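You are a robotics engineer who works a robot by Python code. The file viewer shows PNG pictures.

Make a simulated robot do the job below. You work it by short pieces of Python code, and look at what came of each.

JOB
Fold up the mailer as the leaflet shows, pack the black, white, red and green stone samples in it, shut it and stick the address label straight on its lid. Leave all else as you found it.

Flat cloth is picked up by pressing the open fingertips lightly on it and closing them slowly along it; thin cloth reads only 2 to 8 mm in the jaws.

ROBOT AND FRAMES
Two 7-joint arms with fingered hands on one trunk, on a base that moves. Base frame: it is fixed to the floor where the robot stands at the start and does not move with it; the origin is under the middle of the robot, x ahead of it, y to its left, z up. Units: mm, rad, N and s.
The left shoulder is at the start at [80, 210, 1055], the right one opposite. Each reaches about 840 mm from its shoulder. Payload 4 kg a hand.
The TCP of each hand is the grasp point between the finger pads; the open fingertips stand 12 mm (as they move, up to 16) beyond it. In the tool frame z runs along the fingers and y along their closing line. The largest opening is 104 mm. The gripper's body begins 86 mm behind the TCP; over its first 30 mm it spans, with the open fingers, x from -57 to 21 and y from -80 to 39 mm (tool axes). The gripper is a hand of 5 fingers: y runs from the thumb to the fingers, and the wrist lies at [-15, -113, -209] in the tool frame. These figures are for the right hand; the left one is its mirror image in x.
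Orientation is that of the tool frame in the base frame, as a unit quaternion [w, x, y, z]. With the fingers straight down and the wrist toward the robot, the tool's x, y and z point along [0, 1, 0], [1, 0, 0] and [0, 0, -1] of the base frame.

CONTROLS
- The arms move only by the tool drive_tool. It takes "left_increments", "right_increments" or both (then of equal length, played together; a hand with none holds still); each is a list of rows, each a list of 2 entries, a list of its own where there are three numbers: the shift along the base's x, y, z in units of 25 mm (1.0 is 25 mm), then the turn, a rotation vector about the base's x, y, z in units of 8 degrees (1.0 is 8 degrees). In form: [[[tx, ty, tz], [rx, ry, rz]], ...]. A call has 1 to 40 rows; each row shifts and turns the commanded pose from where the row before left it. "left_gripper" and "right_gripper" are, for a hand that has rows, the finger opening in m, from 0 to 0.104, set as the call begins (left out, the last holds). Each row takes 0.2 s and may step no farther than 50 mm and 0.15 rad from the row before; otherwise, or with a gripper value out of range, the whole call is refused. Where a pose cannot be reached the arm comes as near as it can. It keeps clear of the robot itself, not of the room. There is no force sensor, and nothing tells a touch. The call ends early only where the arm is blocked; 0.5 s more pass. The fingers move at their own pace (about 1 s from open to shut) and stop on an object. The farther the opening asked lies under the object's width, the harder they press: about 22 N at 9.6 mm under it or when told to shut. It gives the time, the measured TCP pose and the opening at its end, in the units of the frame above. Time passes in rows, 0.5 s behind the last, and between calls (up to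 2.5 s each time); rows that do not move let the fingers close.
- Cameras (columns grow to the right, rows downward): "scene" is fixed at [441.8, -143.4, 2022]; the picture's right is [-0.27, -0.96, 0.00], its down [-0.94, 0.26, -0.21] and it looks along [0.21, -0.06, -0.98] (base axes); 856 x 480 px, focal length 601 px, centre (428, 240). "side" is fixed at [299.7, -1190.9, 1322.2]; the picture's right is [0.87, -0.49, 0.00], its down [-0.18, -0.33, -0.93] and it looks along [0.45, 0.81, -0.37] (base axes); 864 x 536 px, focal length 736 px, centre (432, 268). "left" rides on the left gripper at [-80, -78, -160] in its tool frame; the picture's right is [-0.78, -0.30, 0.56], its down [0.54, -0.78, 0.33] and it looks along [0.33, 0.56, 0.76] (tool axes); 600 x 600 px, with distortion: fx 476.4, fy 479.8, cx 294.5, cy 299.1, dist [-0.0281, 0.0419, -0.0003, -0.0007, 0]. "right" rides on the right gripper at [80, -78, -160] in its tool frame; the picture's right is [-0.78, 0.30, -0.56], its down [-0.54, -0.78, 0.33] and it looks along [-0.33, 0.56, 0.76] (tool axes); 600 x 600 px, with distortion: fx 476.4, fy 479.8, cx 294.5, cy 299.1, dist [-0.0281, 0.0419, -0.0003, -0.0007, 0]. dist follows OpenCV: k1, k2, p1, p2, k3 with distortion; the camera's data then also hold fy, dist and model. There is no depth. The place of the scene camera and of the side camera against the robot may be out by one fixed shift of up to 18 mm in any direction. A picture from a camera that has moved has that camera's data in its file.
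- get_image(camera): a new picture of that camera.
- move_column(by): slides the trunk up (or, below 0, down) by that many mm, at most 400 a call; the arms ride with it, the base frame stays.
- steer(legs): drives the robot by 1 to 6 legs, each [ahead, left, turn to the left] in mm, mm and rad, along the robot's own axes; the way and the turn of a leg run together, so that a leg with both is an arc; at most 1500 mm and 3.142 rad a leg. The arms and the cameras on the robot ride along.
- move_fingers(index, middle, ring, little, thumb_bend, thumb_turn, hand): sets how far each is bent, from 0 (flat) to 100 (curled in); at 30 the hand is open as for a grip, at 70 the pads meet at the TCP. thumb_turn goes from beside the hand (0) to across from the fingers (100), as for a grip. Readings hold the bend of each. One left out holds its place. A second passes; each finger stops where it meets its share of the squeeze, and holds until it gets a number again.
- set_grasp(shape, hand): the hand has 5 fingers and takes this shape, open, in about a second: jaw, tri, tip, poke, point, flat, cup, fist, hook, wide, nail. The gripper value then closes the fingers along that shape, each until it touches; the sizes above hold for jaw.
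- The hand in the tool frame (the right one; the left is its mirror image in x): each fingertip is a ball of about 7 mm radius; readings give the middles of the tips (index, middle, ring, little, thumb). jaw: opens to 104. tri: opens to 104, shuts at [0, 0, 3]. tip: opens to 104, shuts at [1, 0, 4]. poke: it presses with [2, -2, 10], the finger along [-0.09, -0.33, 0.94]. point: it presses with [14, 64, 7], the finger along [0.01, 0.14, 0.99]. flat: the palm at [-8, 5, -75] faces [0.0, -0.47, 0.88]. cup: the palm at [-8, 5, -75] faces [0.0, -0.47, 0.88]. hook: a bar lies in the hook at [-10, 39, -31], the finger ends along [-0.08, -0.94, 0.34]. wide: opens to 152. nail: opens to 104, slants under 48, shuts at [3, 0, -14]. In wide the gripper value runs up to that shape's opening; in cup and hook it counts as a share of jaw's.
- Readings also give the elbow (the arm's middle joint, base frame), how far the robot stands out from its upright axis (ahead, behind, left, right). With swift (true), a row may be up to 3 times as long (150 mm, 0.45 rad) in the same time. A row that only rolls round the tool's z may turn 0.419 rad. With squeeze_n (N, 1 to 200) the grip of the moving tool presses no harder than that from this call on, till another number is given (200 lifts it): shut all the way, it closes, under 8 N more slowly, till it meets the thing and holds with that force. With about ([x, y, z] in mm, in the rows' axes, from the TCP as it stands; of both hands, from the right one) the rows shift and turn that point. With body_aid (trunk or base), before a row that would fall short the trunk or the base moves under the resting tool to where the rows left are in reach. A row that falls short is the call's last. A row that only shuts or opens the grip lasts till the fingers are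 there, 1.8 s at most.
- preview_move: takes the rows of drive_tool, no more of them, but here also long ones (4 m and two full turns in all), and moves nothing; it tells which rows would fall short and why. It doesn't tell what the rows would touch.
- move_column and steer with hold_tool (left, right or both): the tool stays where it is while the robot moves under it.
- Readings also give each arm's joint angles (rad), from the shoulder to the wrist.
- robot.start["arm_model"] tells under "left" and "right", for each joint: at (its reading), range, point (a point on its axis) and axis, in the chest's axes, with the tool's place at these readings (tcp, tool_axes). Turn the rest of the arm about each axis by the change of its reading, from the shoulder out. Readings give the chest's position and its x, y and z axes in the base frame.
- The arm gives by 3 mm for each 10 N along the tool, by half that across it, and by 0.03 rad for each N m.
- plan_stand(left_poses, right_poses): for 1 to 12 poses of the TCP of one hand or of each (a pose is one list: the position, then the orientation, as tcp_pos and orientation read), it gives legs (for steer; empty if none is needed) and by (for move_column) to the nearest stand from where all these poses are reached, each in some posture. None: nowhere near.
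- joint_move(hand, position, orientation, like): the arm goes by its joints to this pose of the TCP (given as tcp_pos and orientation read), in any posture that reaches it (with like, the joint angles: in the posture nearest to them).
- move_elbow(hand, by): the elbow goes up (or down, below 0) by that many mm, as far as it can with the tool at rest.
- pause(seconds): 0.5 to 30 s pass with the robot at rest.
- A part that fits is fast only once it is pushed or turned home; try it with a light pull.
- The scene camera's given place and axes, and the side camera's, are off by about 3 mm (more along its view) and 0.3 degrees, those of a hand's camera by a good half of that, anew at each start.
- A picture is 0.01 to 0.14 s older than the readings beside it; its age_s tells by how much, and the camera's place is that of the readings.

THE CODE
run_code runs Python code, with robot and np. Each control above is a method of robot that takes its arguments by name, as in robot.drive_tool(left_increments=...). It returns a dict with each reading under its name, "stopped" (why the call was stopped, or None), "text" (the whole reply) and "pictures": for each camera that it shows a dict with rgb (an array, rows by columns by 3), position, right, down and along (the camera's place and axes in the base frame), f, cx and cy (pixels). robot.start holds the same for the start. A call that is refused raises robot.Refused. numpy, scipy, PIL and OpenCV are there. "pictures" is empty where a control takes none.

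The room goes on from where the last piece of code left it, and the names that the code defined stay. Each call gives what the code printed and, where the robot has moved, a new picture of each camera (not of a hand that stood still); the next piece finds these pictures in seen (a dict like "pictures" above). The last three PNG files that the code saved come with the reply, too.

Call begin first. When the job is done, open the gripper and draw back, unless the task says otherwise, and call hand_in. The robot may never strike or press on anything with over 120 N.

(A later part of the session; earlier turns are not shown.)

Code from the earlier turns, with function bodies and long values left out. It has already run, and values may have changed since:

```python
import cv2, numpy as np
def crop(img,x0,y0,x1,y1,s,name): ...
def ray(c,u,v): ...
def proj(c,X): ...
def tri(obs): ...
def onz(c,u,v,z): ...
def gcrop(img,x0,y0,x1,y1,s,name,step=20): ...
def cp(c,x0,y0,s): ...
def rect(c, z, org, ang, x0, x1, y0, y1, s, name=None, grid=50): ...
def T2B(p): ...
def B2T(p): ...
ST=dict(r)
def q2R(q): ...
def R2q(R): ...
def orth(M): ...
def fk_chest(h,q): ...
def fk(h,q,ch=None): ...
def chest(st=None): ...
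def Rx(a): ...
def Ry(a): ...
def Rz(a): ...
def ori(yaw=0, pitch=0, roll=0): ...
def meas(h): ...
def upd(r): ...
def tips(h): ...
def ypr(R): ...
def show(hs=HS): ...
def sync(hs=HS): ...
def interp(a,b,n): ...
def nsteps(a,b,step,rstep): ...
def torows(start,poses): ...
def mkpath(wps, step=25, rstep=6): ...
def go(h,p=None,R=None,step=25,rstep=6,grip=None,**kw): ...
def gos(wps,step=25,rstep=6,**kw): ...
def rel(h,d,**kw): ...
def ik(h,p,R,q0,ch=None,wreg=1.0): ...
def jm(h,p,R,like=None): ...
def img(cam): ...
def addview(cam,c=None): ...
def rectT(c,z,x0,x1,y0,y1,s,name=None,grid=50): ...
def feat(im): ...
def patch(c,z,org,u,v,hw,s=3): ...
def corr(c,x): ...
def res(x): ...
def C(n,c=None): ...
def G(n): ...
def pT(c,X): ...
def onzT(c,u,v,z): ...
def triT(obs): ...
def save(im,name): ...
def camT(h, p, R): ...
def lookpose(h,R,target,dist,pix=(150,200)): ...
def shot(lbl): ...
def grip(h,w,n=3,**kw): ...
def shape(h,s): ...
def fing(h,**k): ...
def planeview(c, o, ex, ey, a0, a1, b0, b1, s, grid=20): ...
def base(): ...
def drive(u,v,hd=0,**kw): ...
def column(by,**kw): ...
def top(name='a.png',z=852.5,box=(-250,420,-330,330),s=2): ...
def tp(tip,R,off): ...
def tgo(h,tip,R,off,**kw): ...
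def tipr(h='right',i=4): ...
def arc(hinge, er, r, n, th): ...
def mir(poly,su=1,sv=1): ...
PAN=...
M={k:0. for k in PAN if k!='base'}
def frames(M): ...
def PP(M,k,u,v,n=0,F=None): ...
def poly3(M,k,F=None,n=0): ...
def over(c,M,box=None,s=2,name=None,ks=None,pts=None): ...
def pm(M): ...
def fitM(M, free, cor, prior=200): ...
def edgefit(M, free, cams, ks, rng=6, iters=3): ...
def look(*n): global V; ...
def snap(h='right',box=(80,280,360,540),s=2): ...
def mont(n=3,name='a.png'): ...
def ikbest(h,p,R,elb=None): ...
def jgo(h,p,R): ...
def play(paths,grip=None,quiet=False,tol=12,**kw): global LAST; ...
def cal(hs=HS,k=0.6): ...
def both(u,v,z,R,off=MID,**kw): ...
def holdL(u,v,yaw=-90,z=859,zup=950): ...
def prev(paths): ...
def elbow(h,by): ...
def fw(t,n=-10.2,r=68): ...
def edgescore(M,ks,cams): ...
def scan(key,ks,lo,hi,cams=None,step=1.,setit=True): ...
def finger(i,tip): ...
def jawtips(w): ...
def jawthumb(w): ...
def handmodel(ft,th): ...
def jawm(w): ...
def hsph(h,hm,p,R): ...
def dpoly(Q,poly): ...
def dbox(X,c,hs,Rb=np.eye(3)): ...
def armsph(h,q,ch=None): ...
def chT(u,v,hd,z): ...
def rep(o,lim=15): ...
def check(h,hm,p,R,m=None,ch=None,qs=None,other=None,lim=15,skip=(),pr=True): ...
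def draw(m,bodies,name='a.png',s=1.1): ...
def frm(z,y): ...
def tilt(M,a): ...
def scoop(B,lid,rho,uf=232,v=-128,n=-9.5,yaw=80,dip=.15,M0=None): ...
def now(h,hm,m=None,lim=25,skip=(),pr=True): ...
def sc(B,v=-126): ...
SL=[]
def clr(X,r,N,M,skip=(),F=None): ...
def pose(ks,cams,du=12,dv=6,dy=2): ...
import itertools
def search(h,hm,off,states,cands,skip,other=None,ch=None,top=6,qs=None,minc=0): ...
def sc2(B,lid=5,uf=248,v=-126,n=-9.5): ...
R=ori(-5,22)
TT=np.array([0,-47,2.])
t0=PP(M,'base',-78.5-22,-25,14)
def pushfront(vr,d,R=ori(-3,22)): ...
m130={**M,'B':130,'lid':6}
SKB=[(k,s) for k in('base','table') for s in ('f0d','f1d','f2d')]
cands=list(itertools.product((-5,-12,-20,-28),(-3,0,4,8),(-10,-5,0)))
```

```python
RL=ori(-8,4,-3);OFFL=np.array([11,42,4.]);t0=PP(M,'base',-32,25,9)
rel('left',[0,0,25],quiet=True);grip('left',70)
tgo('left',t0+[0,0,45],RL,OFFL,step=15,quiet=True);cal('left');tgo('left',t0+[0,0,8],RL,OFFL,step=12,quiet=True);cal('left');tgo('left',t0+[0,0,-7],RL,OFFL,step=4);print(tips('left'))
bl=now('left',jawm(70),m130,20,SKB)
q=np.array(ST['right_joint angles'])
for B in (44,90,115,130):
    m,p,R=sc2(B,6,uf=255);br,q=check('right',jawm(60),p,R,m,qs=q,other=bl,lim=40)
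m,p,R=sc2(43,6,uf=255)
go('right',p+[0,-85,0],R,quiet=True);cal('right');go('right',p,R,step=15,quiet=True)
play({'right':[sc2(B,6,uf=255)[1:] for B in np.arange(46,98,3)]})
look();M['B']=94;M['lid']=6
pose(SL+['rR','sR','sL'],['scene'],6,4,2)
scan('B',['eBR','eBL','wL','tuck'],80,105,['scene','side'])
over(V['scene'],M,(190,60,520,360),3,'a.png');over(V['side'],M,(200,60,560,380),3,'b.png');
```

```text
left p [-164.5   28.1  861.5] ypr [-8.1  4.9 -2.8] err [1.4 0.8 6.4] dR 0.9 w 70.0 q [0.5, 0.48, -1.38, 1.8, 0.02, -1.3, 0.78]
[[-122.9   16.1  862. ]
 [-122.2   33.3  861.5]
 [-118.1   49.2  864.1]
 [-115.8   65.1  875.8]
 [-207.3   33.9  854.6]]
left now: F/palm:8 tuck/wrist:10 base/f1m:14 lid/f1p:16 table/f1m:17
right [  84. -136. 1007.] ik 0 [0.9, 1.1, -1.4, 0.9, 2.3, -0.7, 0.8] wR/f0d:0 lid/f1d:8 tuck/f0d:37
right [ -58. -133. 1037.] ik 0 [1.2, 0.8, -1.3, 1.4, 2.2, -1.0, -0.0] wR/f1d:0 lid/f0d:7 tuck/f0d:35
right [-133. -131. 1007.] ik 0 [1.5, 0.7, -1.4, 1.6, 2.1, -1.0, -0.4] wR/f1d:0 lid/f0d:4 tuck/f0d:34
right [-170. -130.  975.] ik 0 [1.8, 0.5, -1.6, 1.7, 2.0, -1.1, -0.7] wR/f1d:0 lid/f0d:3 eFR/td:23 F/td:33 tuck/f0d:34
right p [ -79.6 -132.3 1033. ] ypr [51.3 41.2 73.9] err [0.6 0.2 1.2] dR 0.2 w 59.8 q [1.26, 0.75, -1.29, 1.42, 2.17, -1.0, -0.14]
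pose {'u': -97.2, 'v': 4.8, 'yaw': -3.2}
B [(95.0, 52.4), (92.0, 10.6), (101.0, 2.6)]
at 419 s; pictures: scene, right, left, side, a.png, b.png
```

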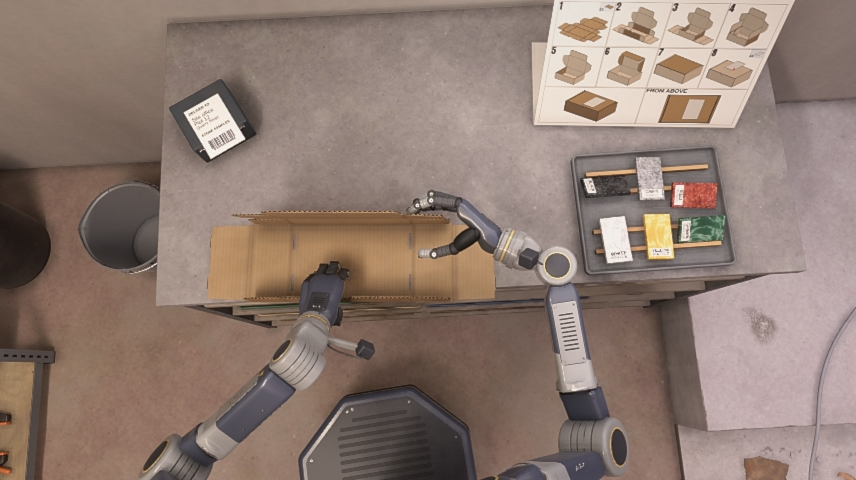

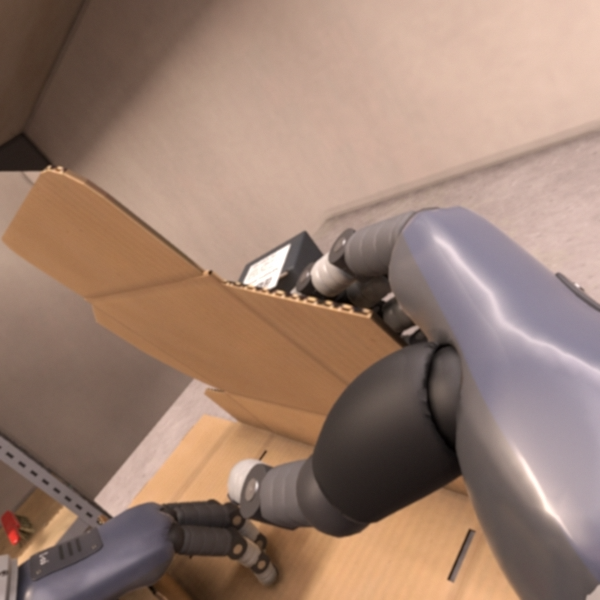

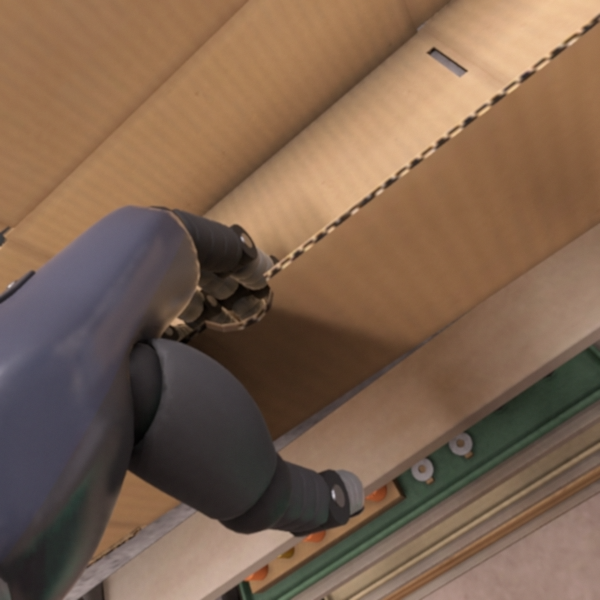

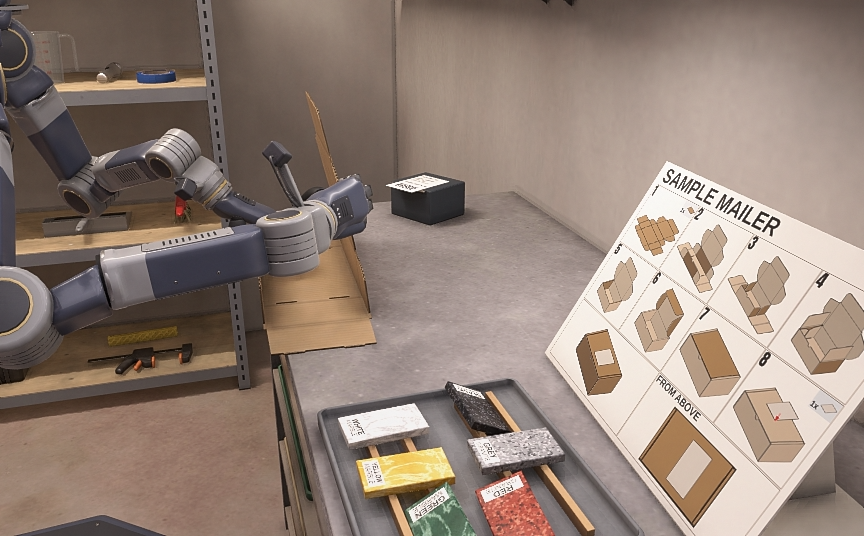

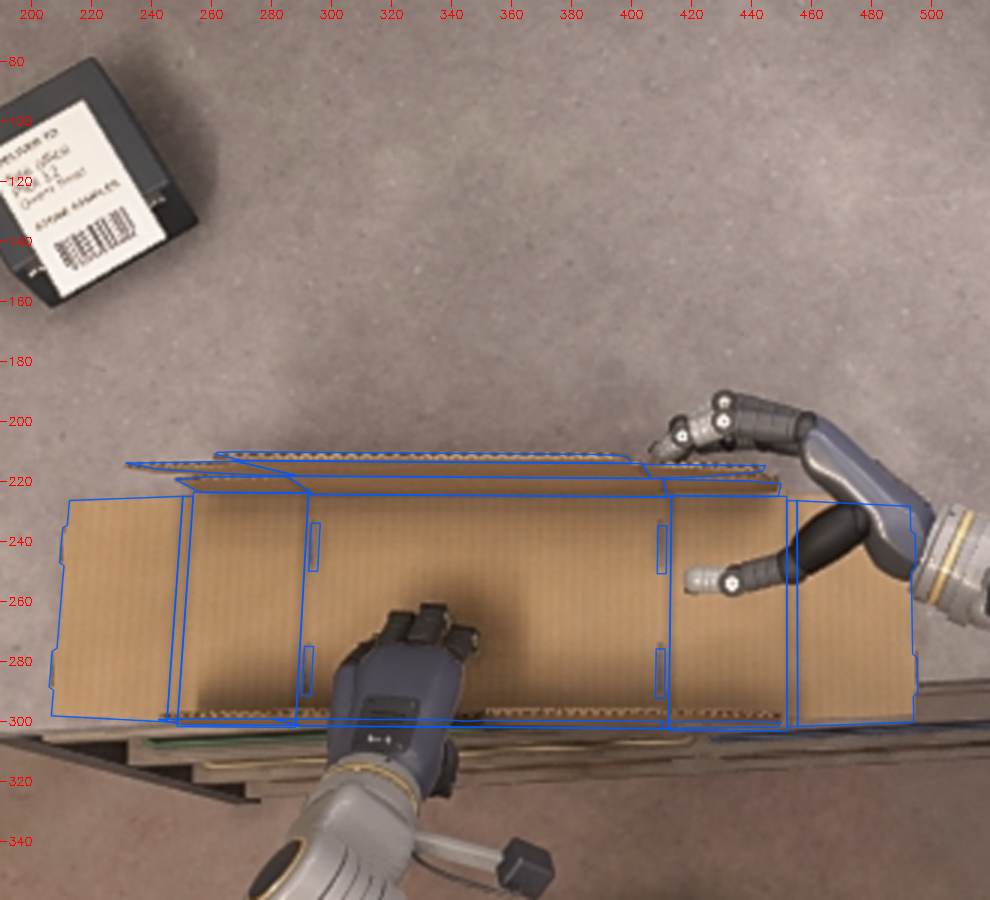

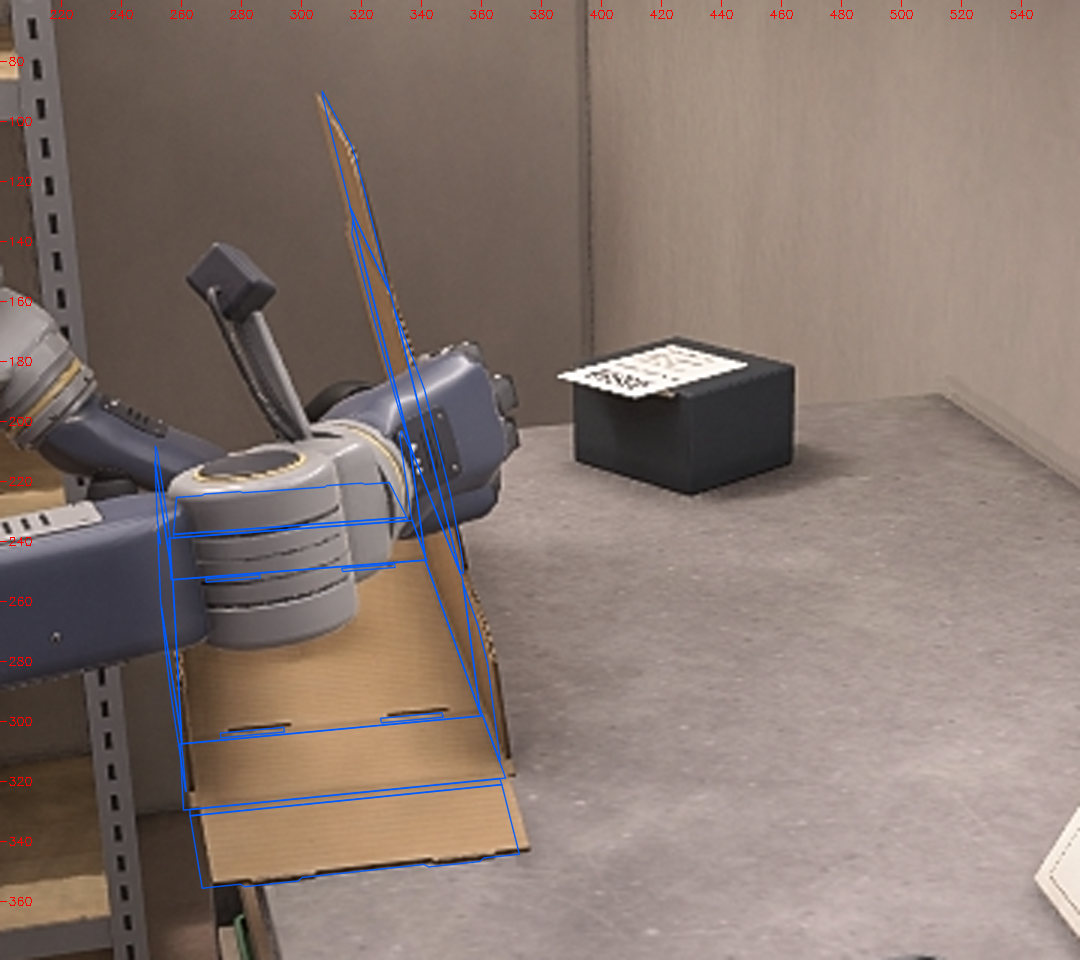

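```python
M.update(u=-93,v=5.3,yaw=-3.2)
path=[sc2(B,6,uf=255)[1:] for B in np.arange(99,130,3)];prev({'right':path})
play({'right':path});show(['left'])
look();M['B']=127;M['lid']=6
scan('B',['eBR','eBL'],110,140,['scene','side']);scan('lid',['wL','tuck'],-5,20,['scene','side','right'])
over(V['scene'],M,(190,100,520,360),3,'a.png');over(V['side'],M,(160,60,520,380),3,'b.png');
```

```text
every row is in reach
right fingertips at the last pose, as now bent (base frame): [[613.0, -148.0, 1000.0], [622.0, -157.0, 989.0], [631.0, -169.0, 980.0], [637.0, -187.0, 978.0], [554.0, -164.0, 956.0]]
right p [-168.  -130.8  977.9] ypr [57.2 45.7 41.2] err [ 1.1 -0.9 -0. ] dR 0.3 w 61.1 q [1.75, 0.49, -1.54, 1.7, 1.9, -1.14, -0.66]
left p [-165.8   27.9  862.5] ypr [-8.   5.  -2.8] err [0.1 0.6 7.4] dR 1.1 w 70.7 q [0.5, 0.48, -1.38, 1.8, 0.01, -1.29, 0.79]
B [(128.0, 26.5), (110.0, 0.0), (138.0, -0.8)]
lid [(7.0, 97.4), (20.0, 1.1), (17.0, 0.7)]
at 422 s; pictures: scene, right, side, a.png, b.png
```

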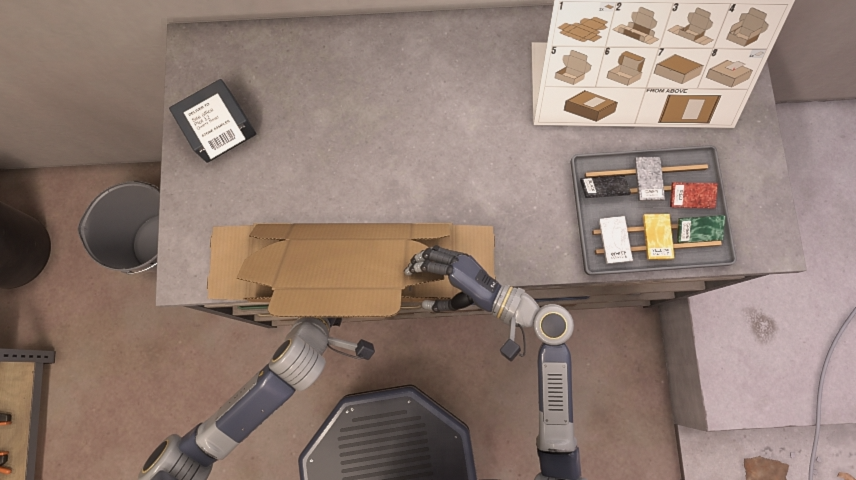

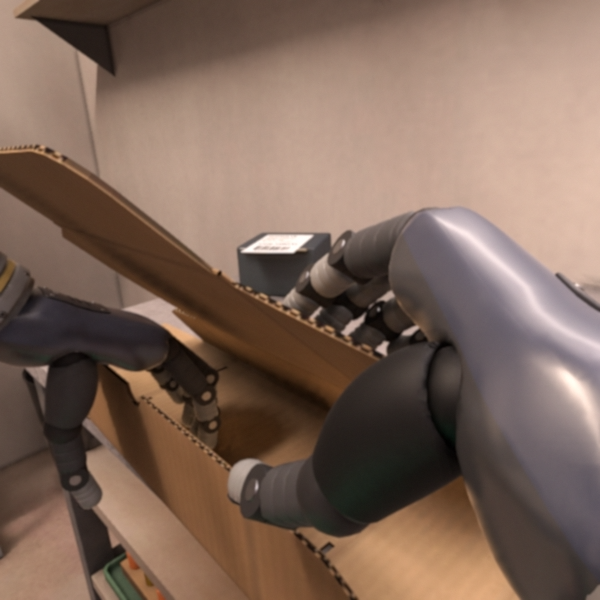

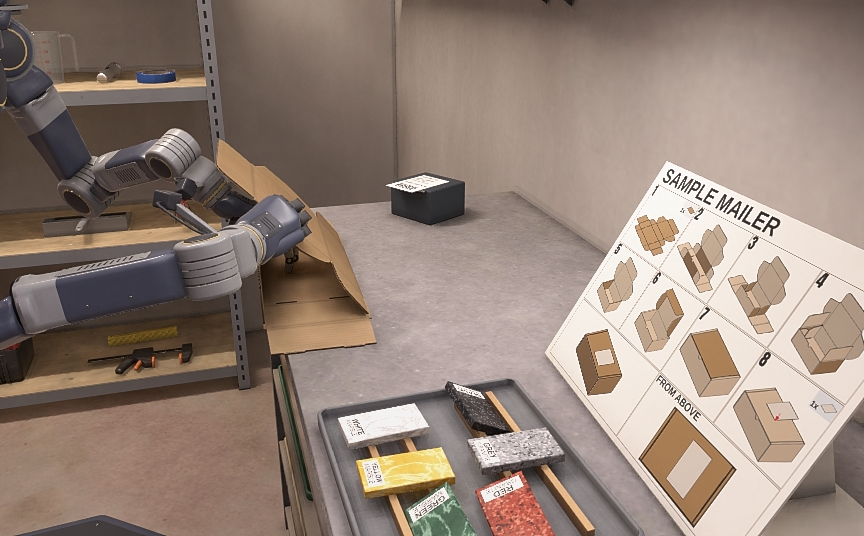

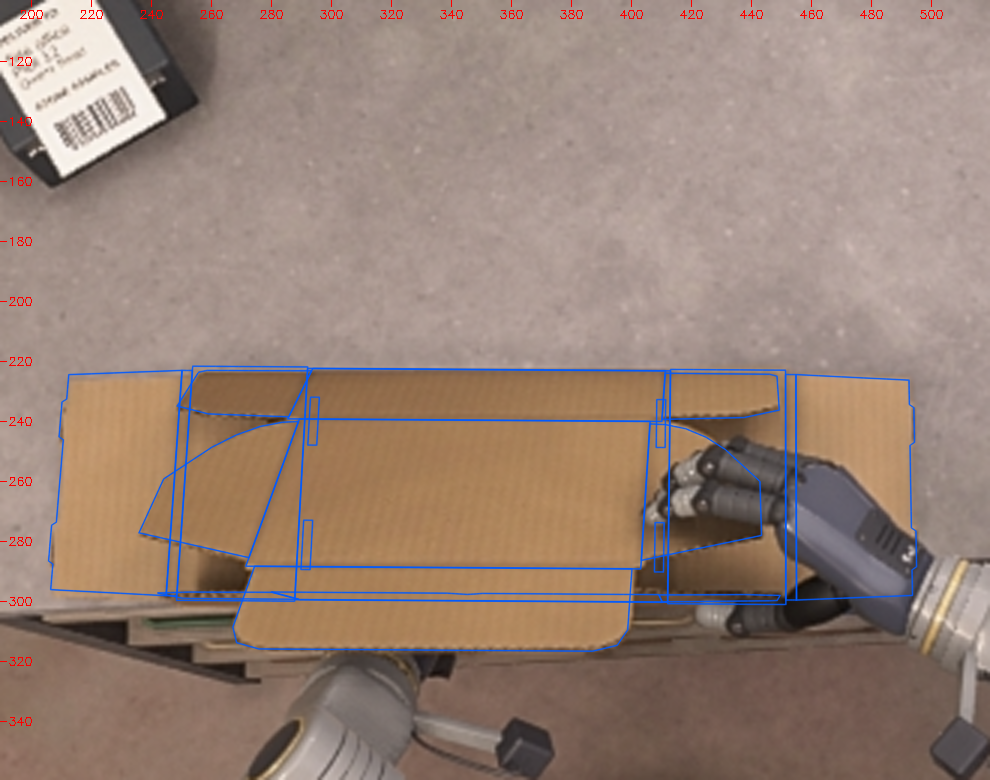

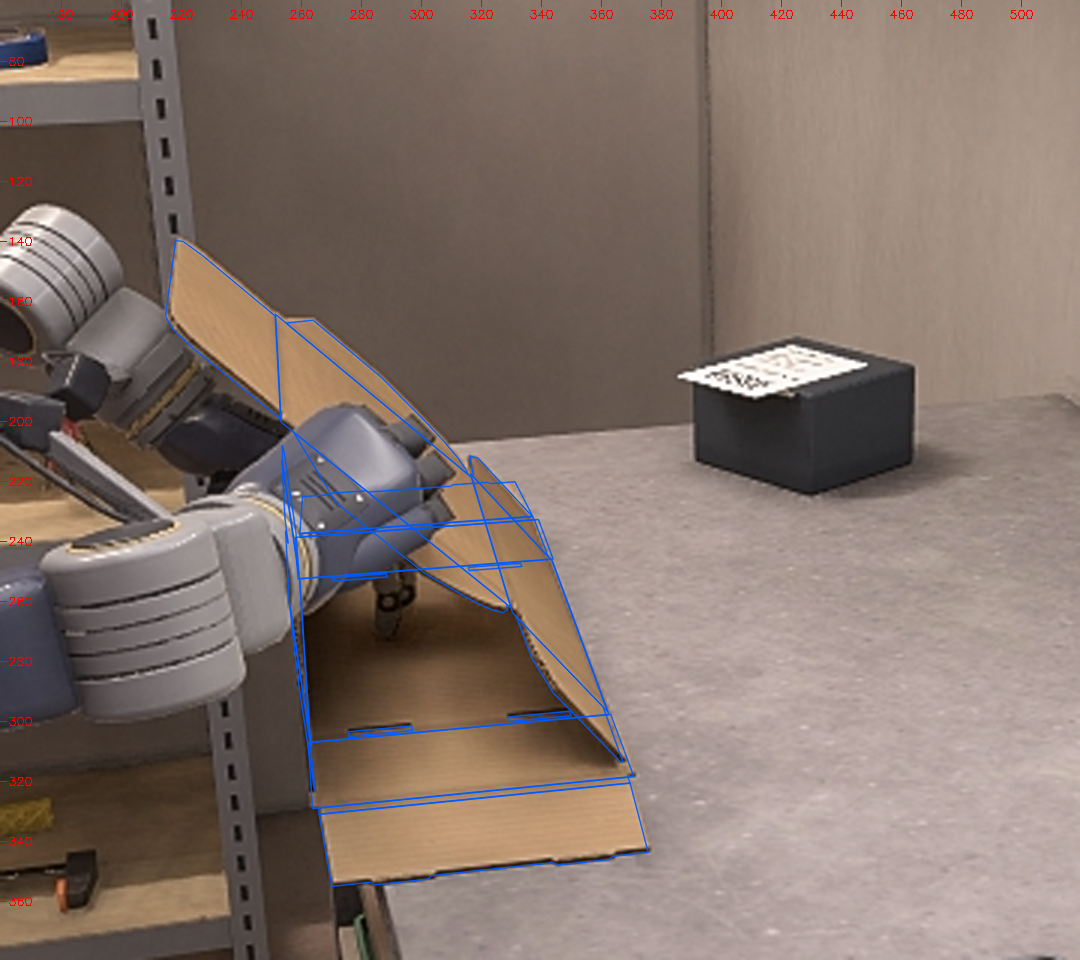

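```python
play({'right':[sc2(B,6,uf=255)[1:] for B in np.arange(126,83,-3)]})
look();M['B']=96;M['lid']=1
scan('B',['eBR','eBL'],85,110,['scene','side','left']);scan('lid',['wL','tuck'],-8,12,['scene','side','right']);scan('F',['F','eFR'],75,100,['left','right'])
over(V['scene'],M,(190,100,520,360),3,'a.png');over(V['side'],M,(160,60,520,380),3,'b.png');over(V['left'],M,None,1.5,'c.png');
```

```text
right p [ -38.9 -133.2 1038.8] ypr [ 0.  -7.1 85.9] err [ 1.2  0.6 -0.5] dR 0.3 w 60.5 q [1.15, 0.8, -1.23, 1.31, 2.2, -0.94, 0.07]
B [(108.0, 9.6), (87.0, 9.4), (103.0, 0.5)]
lid [(-5.0, 28.4), (-2.0, 16.1), (5.0, 0.0)]
F [(86.0, 8.8), (84.0, 8.6), (91.0, 1.1)]
at 426 s; pictures: scene, right, side, a.png, b.png, c.png
```

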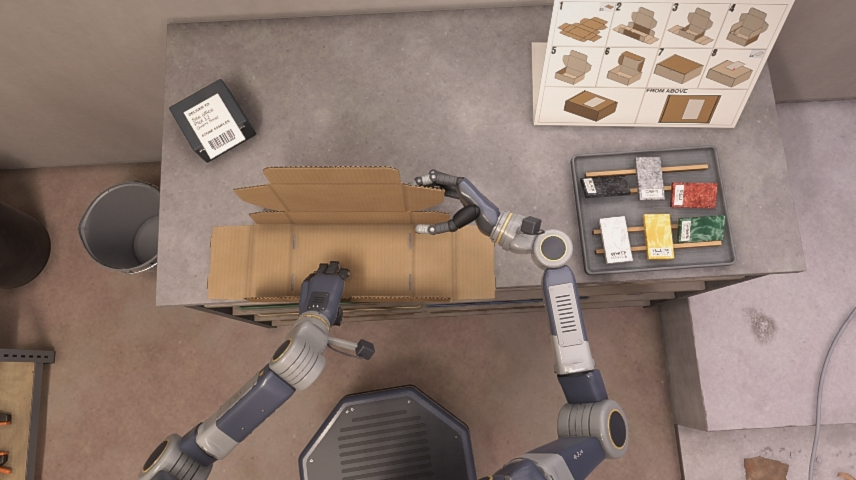

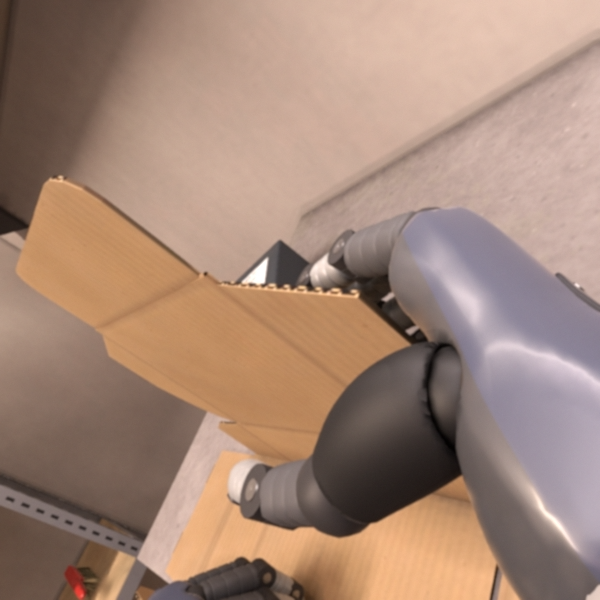

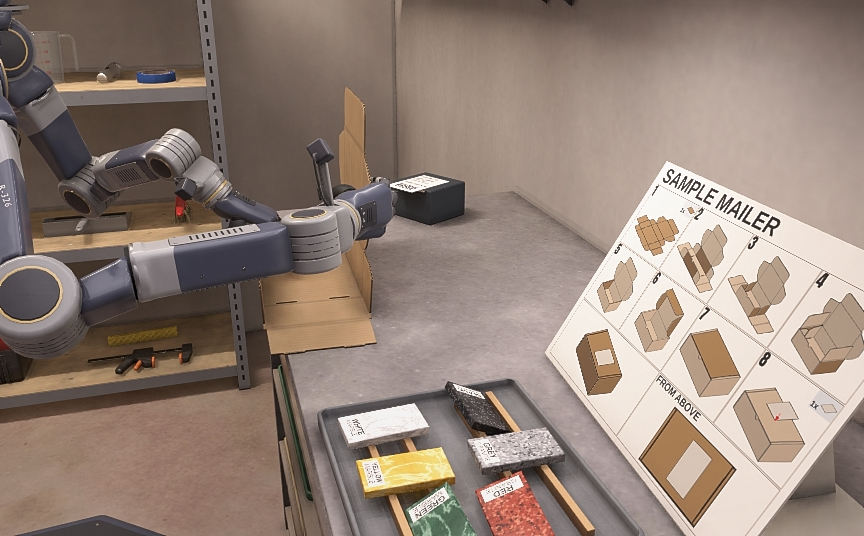

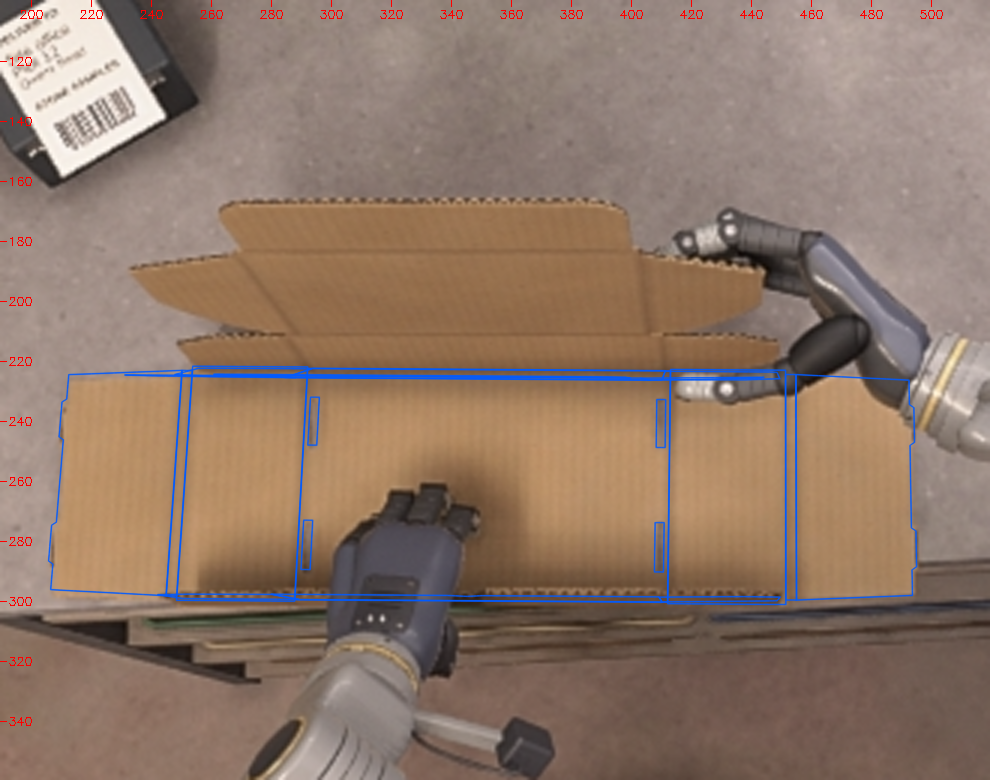

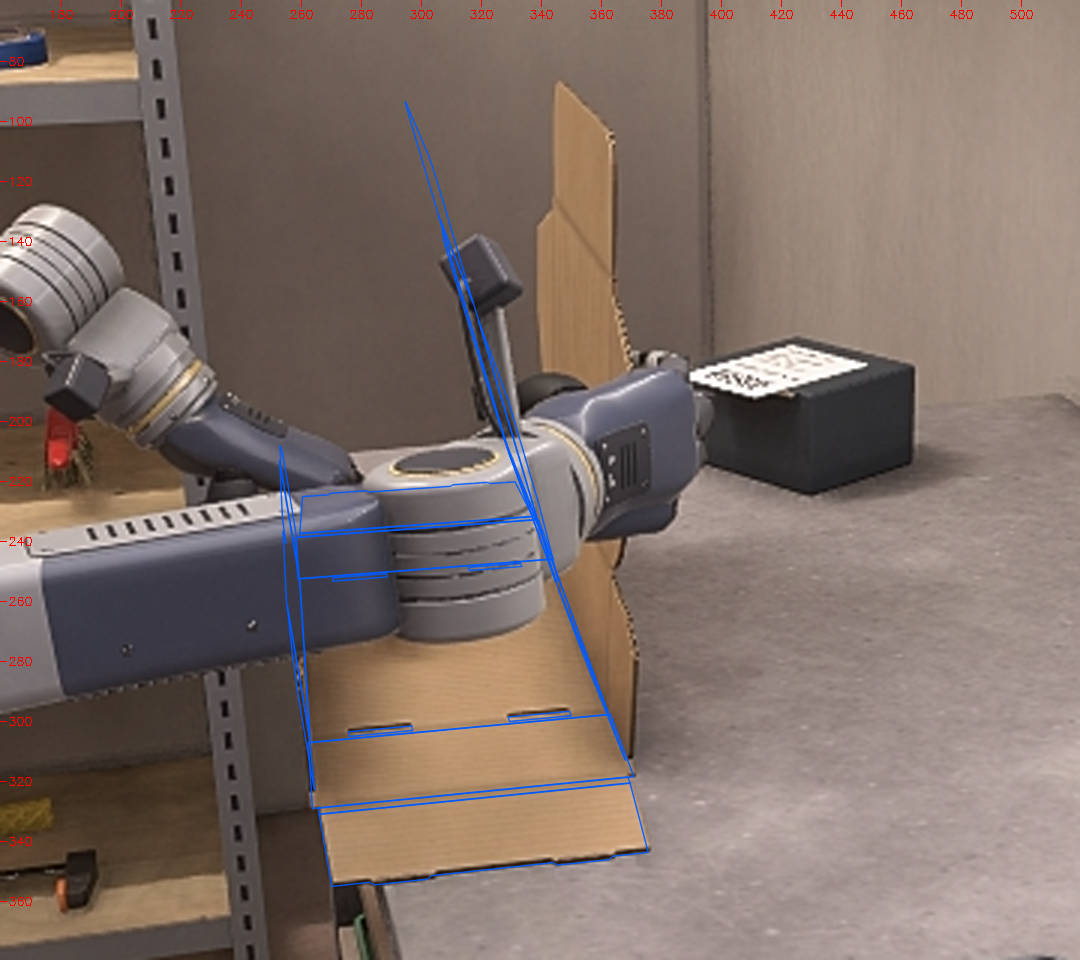

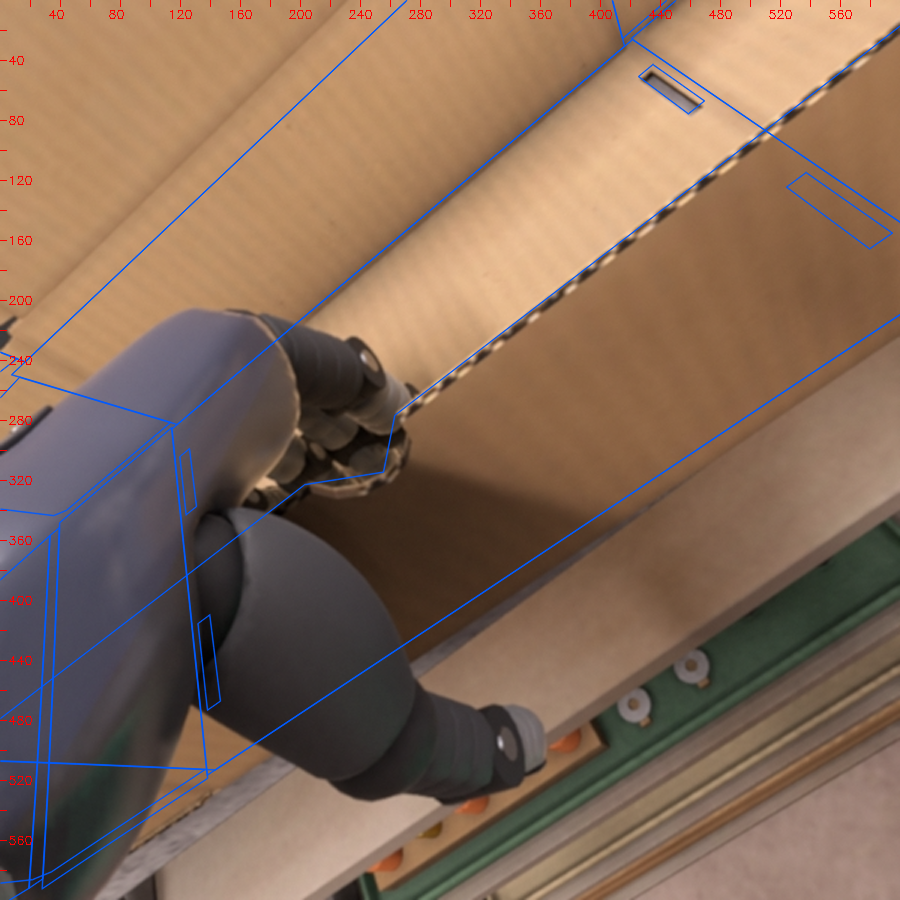

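```python
M['B']=87; M['lid']=2
print({k:(round(float(v),1) if not isinstance(v,(list,tuple,dict)) else v) for k,v in M.items()})
import inspect
```

```text
{'F': 86.0, 'B': 87.0, 'lid': 2.0, 'tuck': 0.0, 'eFL': 0.0, 'eBL': 0.0, 'wL': 0.0, 'sL': 0.0, 'pL': 0.0, 'rL': 0.0, 'eFR': 0.9, 'eBR': 0.0, 'wR': -1.0, 'sR': 0.0, 'pR': 0.0, 'rR': 0.5, 'u': -93.0, 'v': 5.3, 'yaw': -3.2, 'z': 851.5, 'tu': 0.0, 'tv': 0.0, 'o11': 0.0, 'o1-1': 0.0, 'o-11': 0.0, 'o-1-1': 0.0}
at 426 s; pictures: none, as the robot has not moved
```

```python
show(['left','right']); print(base())
path=[]
for B in (82,79,76,73,70):
    m,p,R=sc2(B,6,uf=252); path.append((p,R))
play({'right':path})
look()
a=over(V['side'],M,(300,120,700,480),2); b=over(V['scene'],M,(200,150,560,480),2)
save(a,'a.png'); save(b,'b.png')
```

```text
left p [-165.6   27.9  862.7] ypr [-8.1  5.2 -2.9] err [0.3 0.7 7.6] dR 1.2 w 70.7 q [0.5, 0.48, -1.39, 1.8, 0.01, -1.29, 0.78]
right p [ -38.9 -133.2 1038.8] ypr [ 0.  -7.1 85.9] err [ 1.2  0.6 -0.5] dR 0.3 w 60.5 q [1.15, 0.8, -1.23, 1.31, 2.2, -0.94, 0.07]
(array([-614.6,   -8.2]), np.float64(6.236647371613275))
right p [   3.8 -135.1 1033.7] ypr [-100.  -102.8   75.9] err [-0.4 -0.5 -0.7] dR 0.1 w 60.4 q [1.05, 0.86, -1.24, 1.2, 2.25, -0.85, 0.3]
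at 428 s; pictures: scene, right, side, a.png, b.png
```

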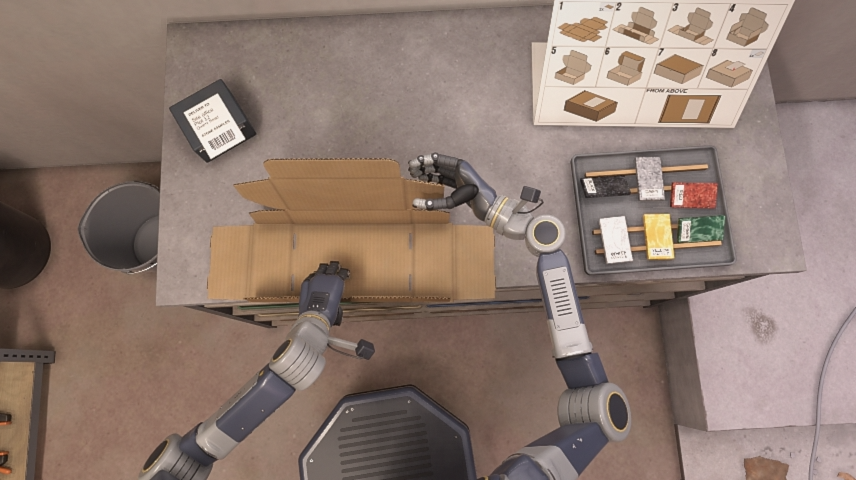

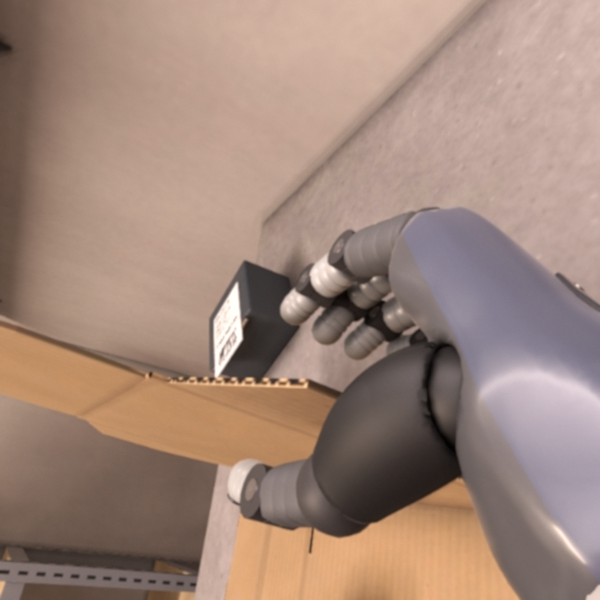

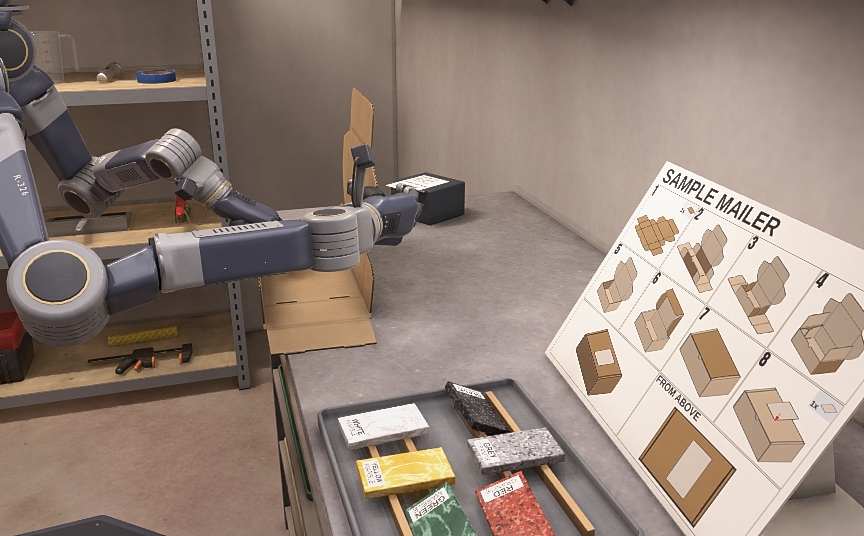

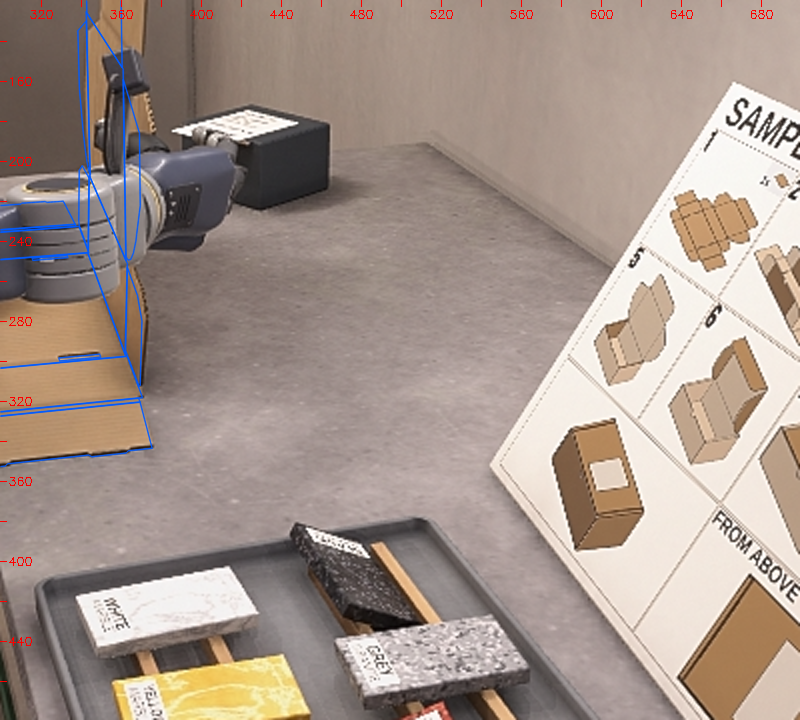

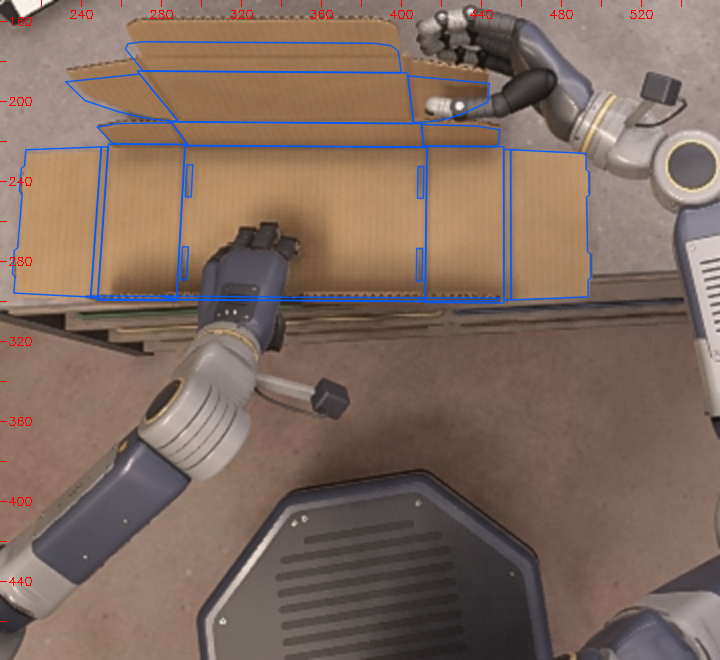

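```python
cams=[V['scene'],V['side']]
best=[]
for B in np.arange(76,92,1.):
    for l in np.arange(-6,7,1.):
        best.append((edgescore({**M,'B':B,'lid':l},['B','lid','tuck','eBL','eBR','wL'],cams),B,l))
best.sort(reverse=True);print([(round(a,1),b,c) for a,b,c in best[:6]])
M['B']=best[0][1];M['lid']=best[0][2]
a=over(V['side'],M,(240,70,440,370),3); b=over(V['scene'],M,(200,140,520,320),3)
save(a,'a.png'); save(b,'b.png')
print(PAN)
```

```text
[(np.float32(213.8), np.float64(85.0), np.float64(0.0)), (np.float32(209.6), np.float64(87.0), np.float64(-3.0)), (np.float32(204.4), np.float64(86.0), np.float64(-1.0)), (np.float32(203.2), np.float64(86.0), np.float64(-2.0)), (np.float32(199.8), np.float64(88.0), np.float64(-4.0)), (np.float32(195.4), np.float64(84.0), np.float64(1.0))]
{'base': (None, None, None, [(-78.5, -123), (-78.5, 123), (78.5, 123), (78.5, -123)]), 'F': ('base', (-78.5, 0), (-1, 0), [(-78.5, 119.5), (-157, 119.5), (-157, 11), (-146, 0), (-157, -11), (-157, -119.5), (-78.5, -119.5)]), 'B': ('base', (78.5, 0), (1, 0), [(78.5, 119.5), (157, 119.5), (157, -119.5), (78.5, -119.5)]), 'lid': ('B', (157, 0), (1, 0), [(157, 112), (311, 112), (311, -112), (157, -112)]), 'tuck': ('lid', (311, 0), (1, 0), [(311, 107), (365, 107), (378, 102), (383, 89), (383, -89), (378, -102), (365, -107), (311, -107)]), 'eFL': ('F', (0, 119.5), (0, 1), [(-82.5, 119.5), (-83, 190), (-86, 195), (-139, 195), (-150.5, 172), (-154, 119.5)]), 'eBL': ('B', (0, 119.5), (0, 1), [(82.5, 119.5), (83, 190), (86, 195), (139, 195), (150.5, 172), (154, 119.5)]), 'wL': ('lid', (0, 112), (0, 1), [(160, 112), (161, 122), (166, 135), (176, 148), (190, 160), (225, 181), (280, 181), (303, 112)]), 'sL': ('base', (0, 123), (0, 1), [(-79.5, 123), (-79.5, 201), (79.5, 201), (79.5, 123)]), 'pL': ('sL',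 (0, 201), (0, 1), [(-76.5, 201), (-76.5, 208), (76.5, 208), (76.5, 201)]), 'rL': ('pL', (0, 208), (0, 1), [(-76.5, 208), (-73, 284.5), (-56, 284.5), (-54, 287.5), (-30, 287.5), (-28, 284.5), (28, 284.5), (30, 287.5), (54, 287.5), (56, 284.5), (73, 284.5), (76.5, 208)]), 'eFR': ('F', (0, -119.5), (0, -1), [(-82.5, -119.5), (-83, -190), (-86, -195), (-139, -195), (-150.5, -172), (-154, -119.5)]), 'eBR': ('B', (0, -119.5), (0, -1), [(82.5, -119.5), (83, -190), (86, -195), (139, -195), (150.5, -172), (154, -119.5)]), 'wR': ('lid', (0, -112), (0, -1), [(160, -112), (161, -122), (166, -135), (176, -148), (190, -160), (225, -181), (280, -181), (303, -112)]), 'sR': ('base', (0, -123), (0, -1), [(-79.5, -123), (-79.5, -201), (79.5, -201), (79.5, -123)]), 'pR': ('sR', (0, -201), (0, -1), [(-76.5, -201), (-76.5, -208), (76.5, -208), (76.5, -201)]), 'rR': ('pR', (0, -208), (0, -1), [(-76.5, -208), (-73, -284.5), (-56, -284.5), (-54, -287.5), (-30, -287.5), (-28, -284.5), (28, -284.5), (30, -287.5), (54, -287.5), (56, -284.5), (73, -284.5), (76.5, -208)]), 'o11': ('base', (0, 0), (1, 0), [(25.5, 114), (58.5, 114), (58.5, 120), (25.5, 120), (25.51, 114)]), 'o1-1': ('base', (0, 0), (1, 0), [(25.5, -114), (58.5, -114), (58.5, -120), (25.5, -120), (25.51, -114)]), 'o-11': ('base', (0, 0), (1, 0), [(-25.5, 114), (-58.5, 114), (-58.5, 120), (-25.5, 120), (-25.51, 114)]), 'o-1-1': ('base', (0, 0), (1, 0), [(-25.5, -114), (-58.5, -114), (-58.5, -120), (-25.5, -120), (-25.51, -114)])}
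at 428 s; pictures: a.png, b.png
```

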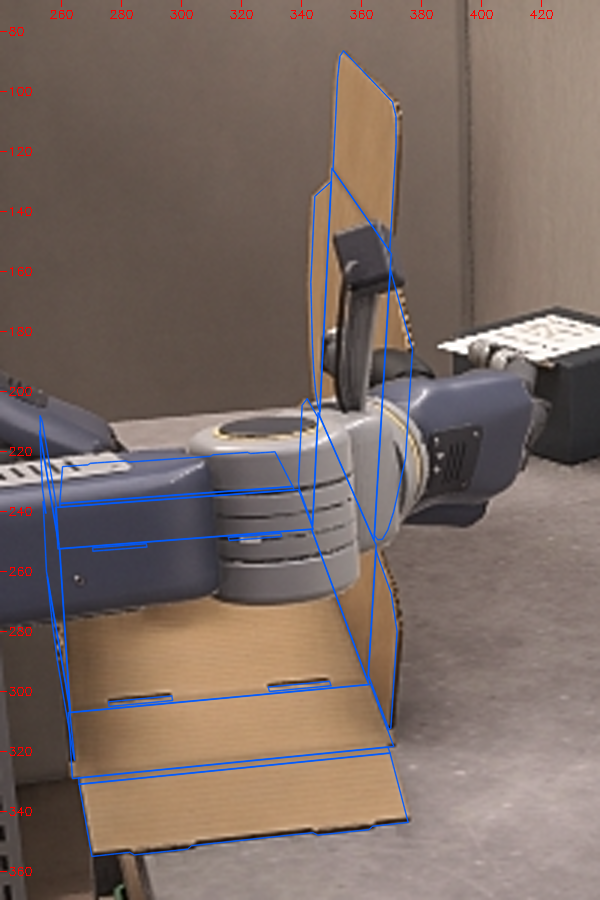

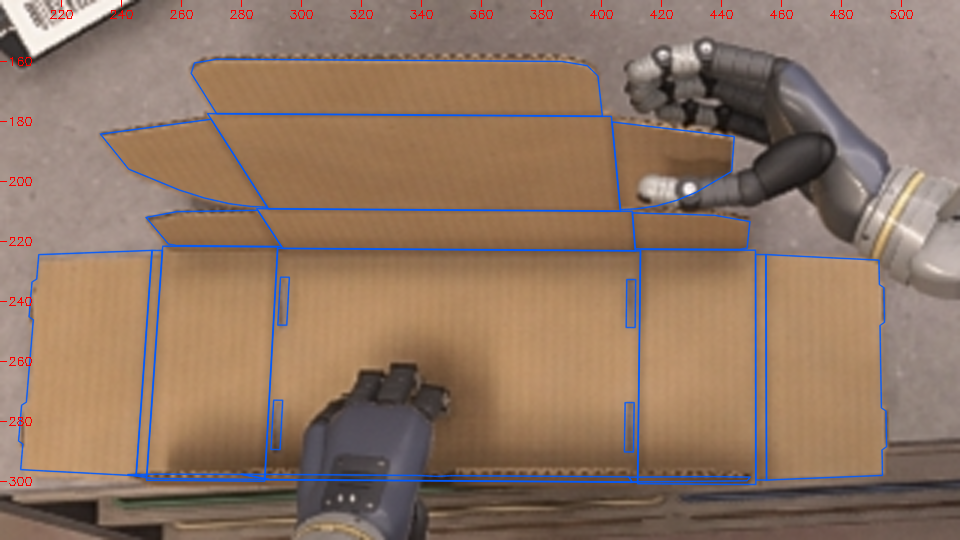

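```python
print(SKB)
L=now('left',jawm(70),lim=5)
for uf in (248,230,215):
    q=None
    for B in (100,128,135):
        m,p,R=sc2(B,6,uf=uf)
        _,q=check('right',jawm(60),p,R,m,qs=ST_q('right') if 'ST_q' in globals() else None,other=L[0] if isinstance(L[0],tuple) else L,lim=12)
for B,l in ((128,6),(135,6),(122,15),(128,15)):
    now('left',jawm(70),{**M,'B':B,'lid':l},lim=25)
```

```text
[('base', 'f0d'), ('base', 'f1d'), ('base', 'f2d'), ('table', 'f0d'), ('table', 'f1d'), ('table', 'f2d')]
left now: base/f1d:1 table/f1d:4
right [ -89. -133. 1022.] ik 0 [0.9, 0.5, -0.6, 1.4, 1.7, -1.3, -0.1] wR/f1d:0 lid/f0d:6
right [-162. -130.  975.] ik 0 [1.2, 0.2, -0.7, 1.7, 1.5, -1.5, -0.6] wR/f1d:0 lid/f0d:3
right [-176. -129.  957.] ik 0 [1.2, 0.1, -0.6, 1.7, 1.6, -1.5, -0.8] wR/f1d:0 lid/f0d:3 eFR/td:10
right [ -84. -133. 1005.] ik 0 [0.9, 0.4, -0.6, 1.4, 1.7, -1.3, -0.1] wR/f1d:0 lid/f0d:6
right [-149. -131.  962.] ik 0 [1.1, 0.2, -0.7, 1.6, 1.6, -1.5, -0.6] wR/f1d:0 lid/f0d:3 eFR/td:8
right [-162. -130.  946.] ik 0 [1.2, 0.1, -0.6, 1.6, 1.6, -1.5, -0.8] eFR/td:-6 wR/f1d:0 lid/f0d:3
right [ -80. -133.  990.] ik 0 [0.9, 0.4, -0.6, 1.3, 1.7, -1.3, -0.2] wR/f1d:0 lid/f0d:6
right [-139. -132.  952.] ik 0 [1.1, 0.2, -0.7, 1.5, 1.6, -1.4, -0.7] wR/f1d:0 lid/f0d:3 eFR/td:7
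right [-150. -131.  937.] ik 0 [1.1, 0.2, -0.7, 1.5, 1.6, -1.5, -0.9] eFR/td:-3 wR/f1d:0 lid/f0d:3
left now: base/f1d:1 table/f1d:4 F/palm:9 tuck/wrist:20 lid/f1p:21
left now: tuck/flange:-7 base/f1d:1 lid/f1p:2 table/f1d:4 F/palm:9
left now: base/f1d:1 table/f1d:4 F/palm:9 tuck/wrist:18
left now: tuck/flange:-6 base/f1d:1 table/f1d:4 lid/f1p:9 F/palm:9
at 428 s; pictures: none, as the robot has not moved
```

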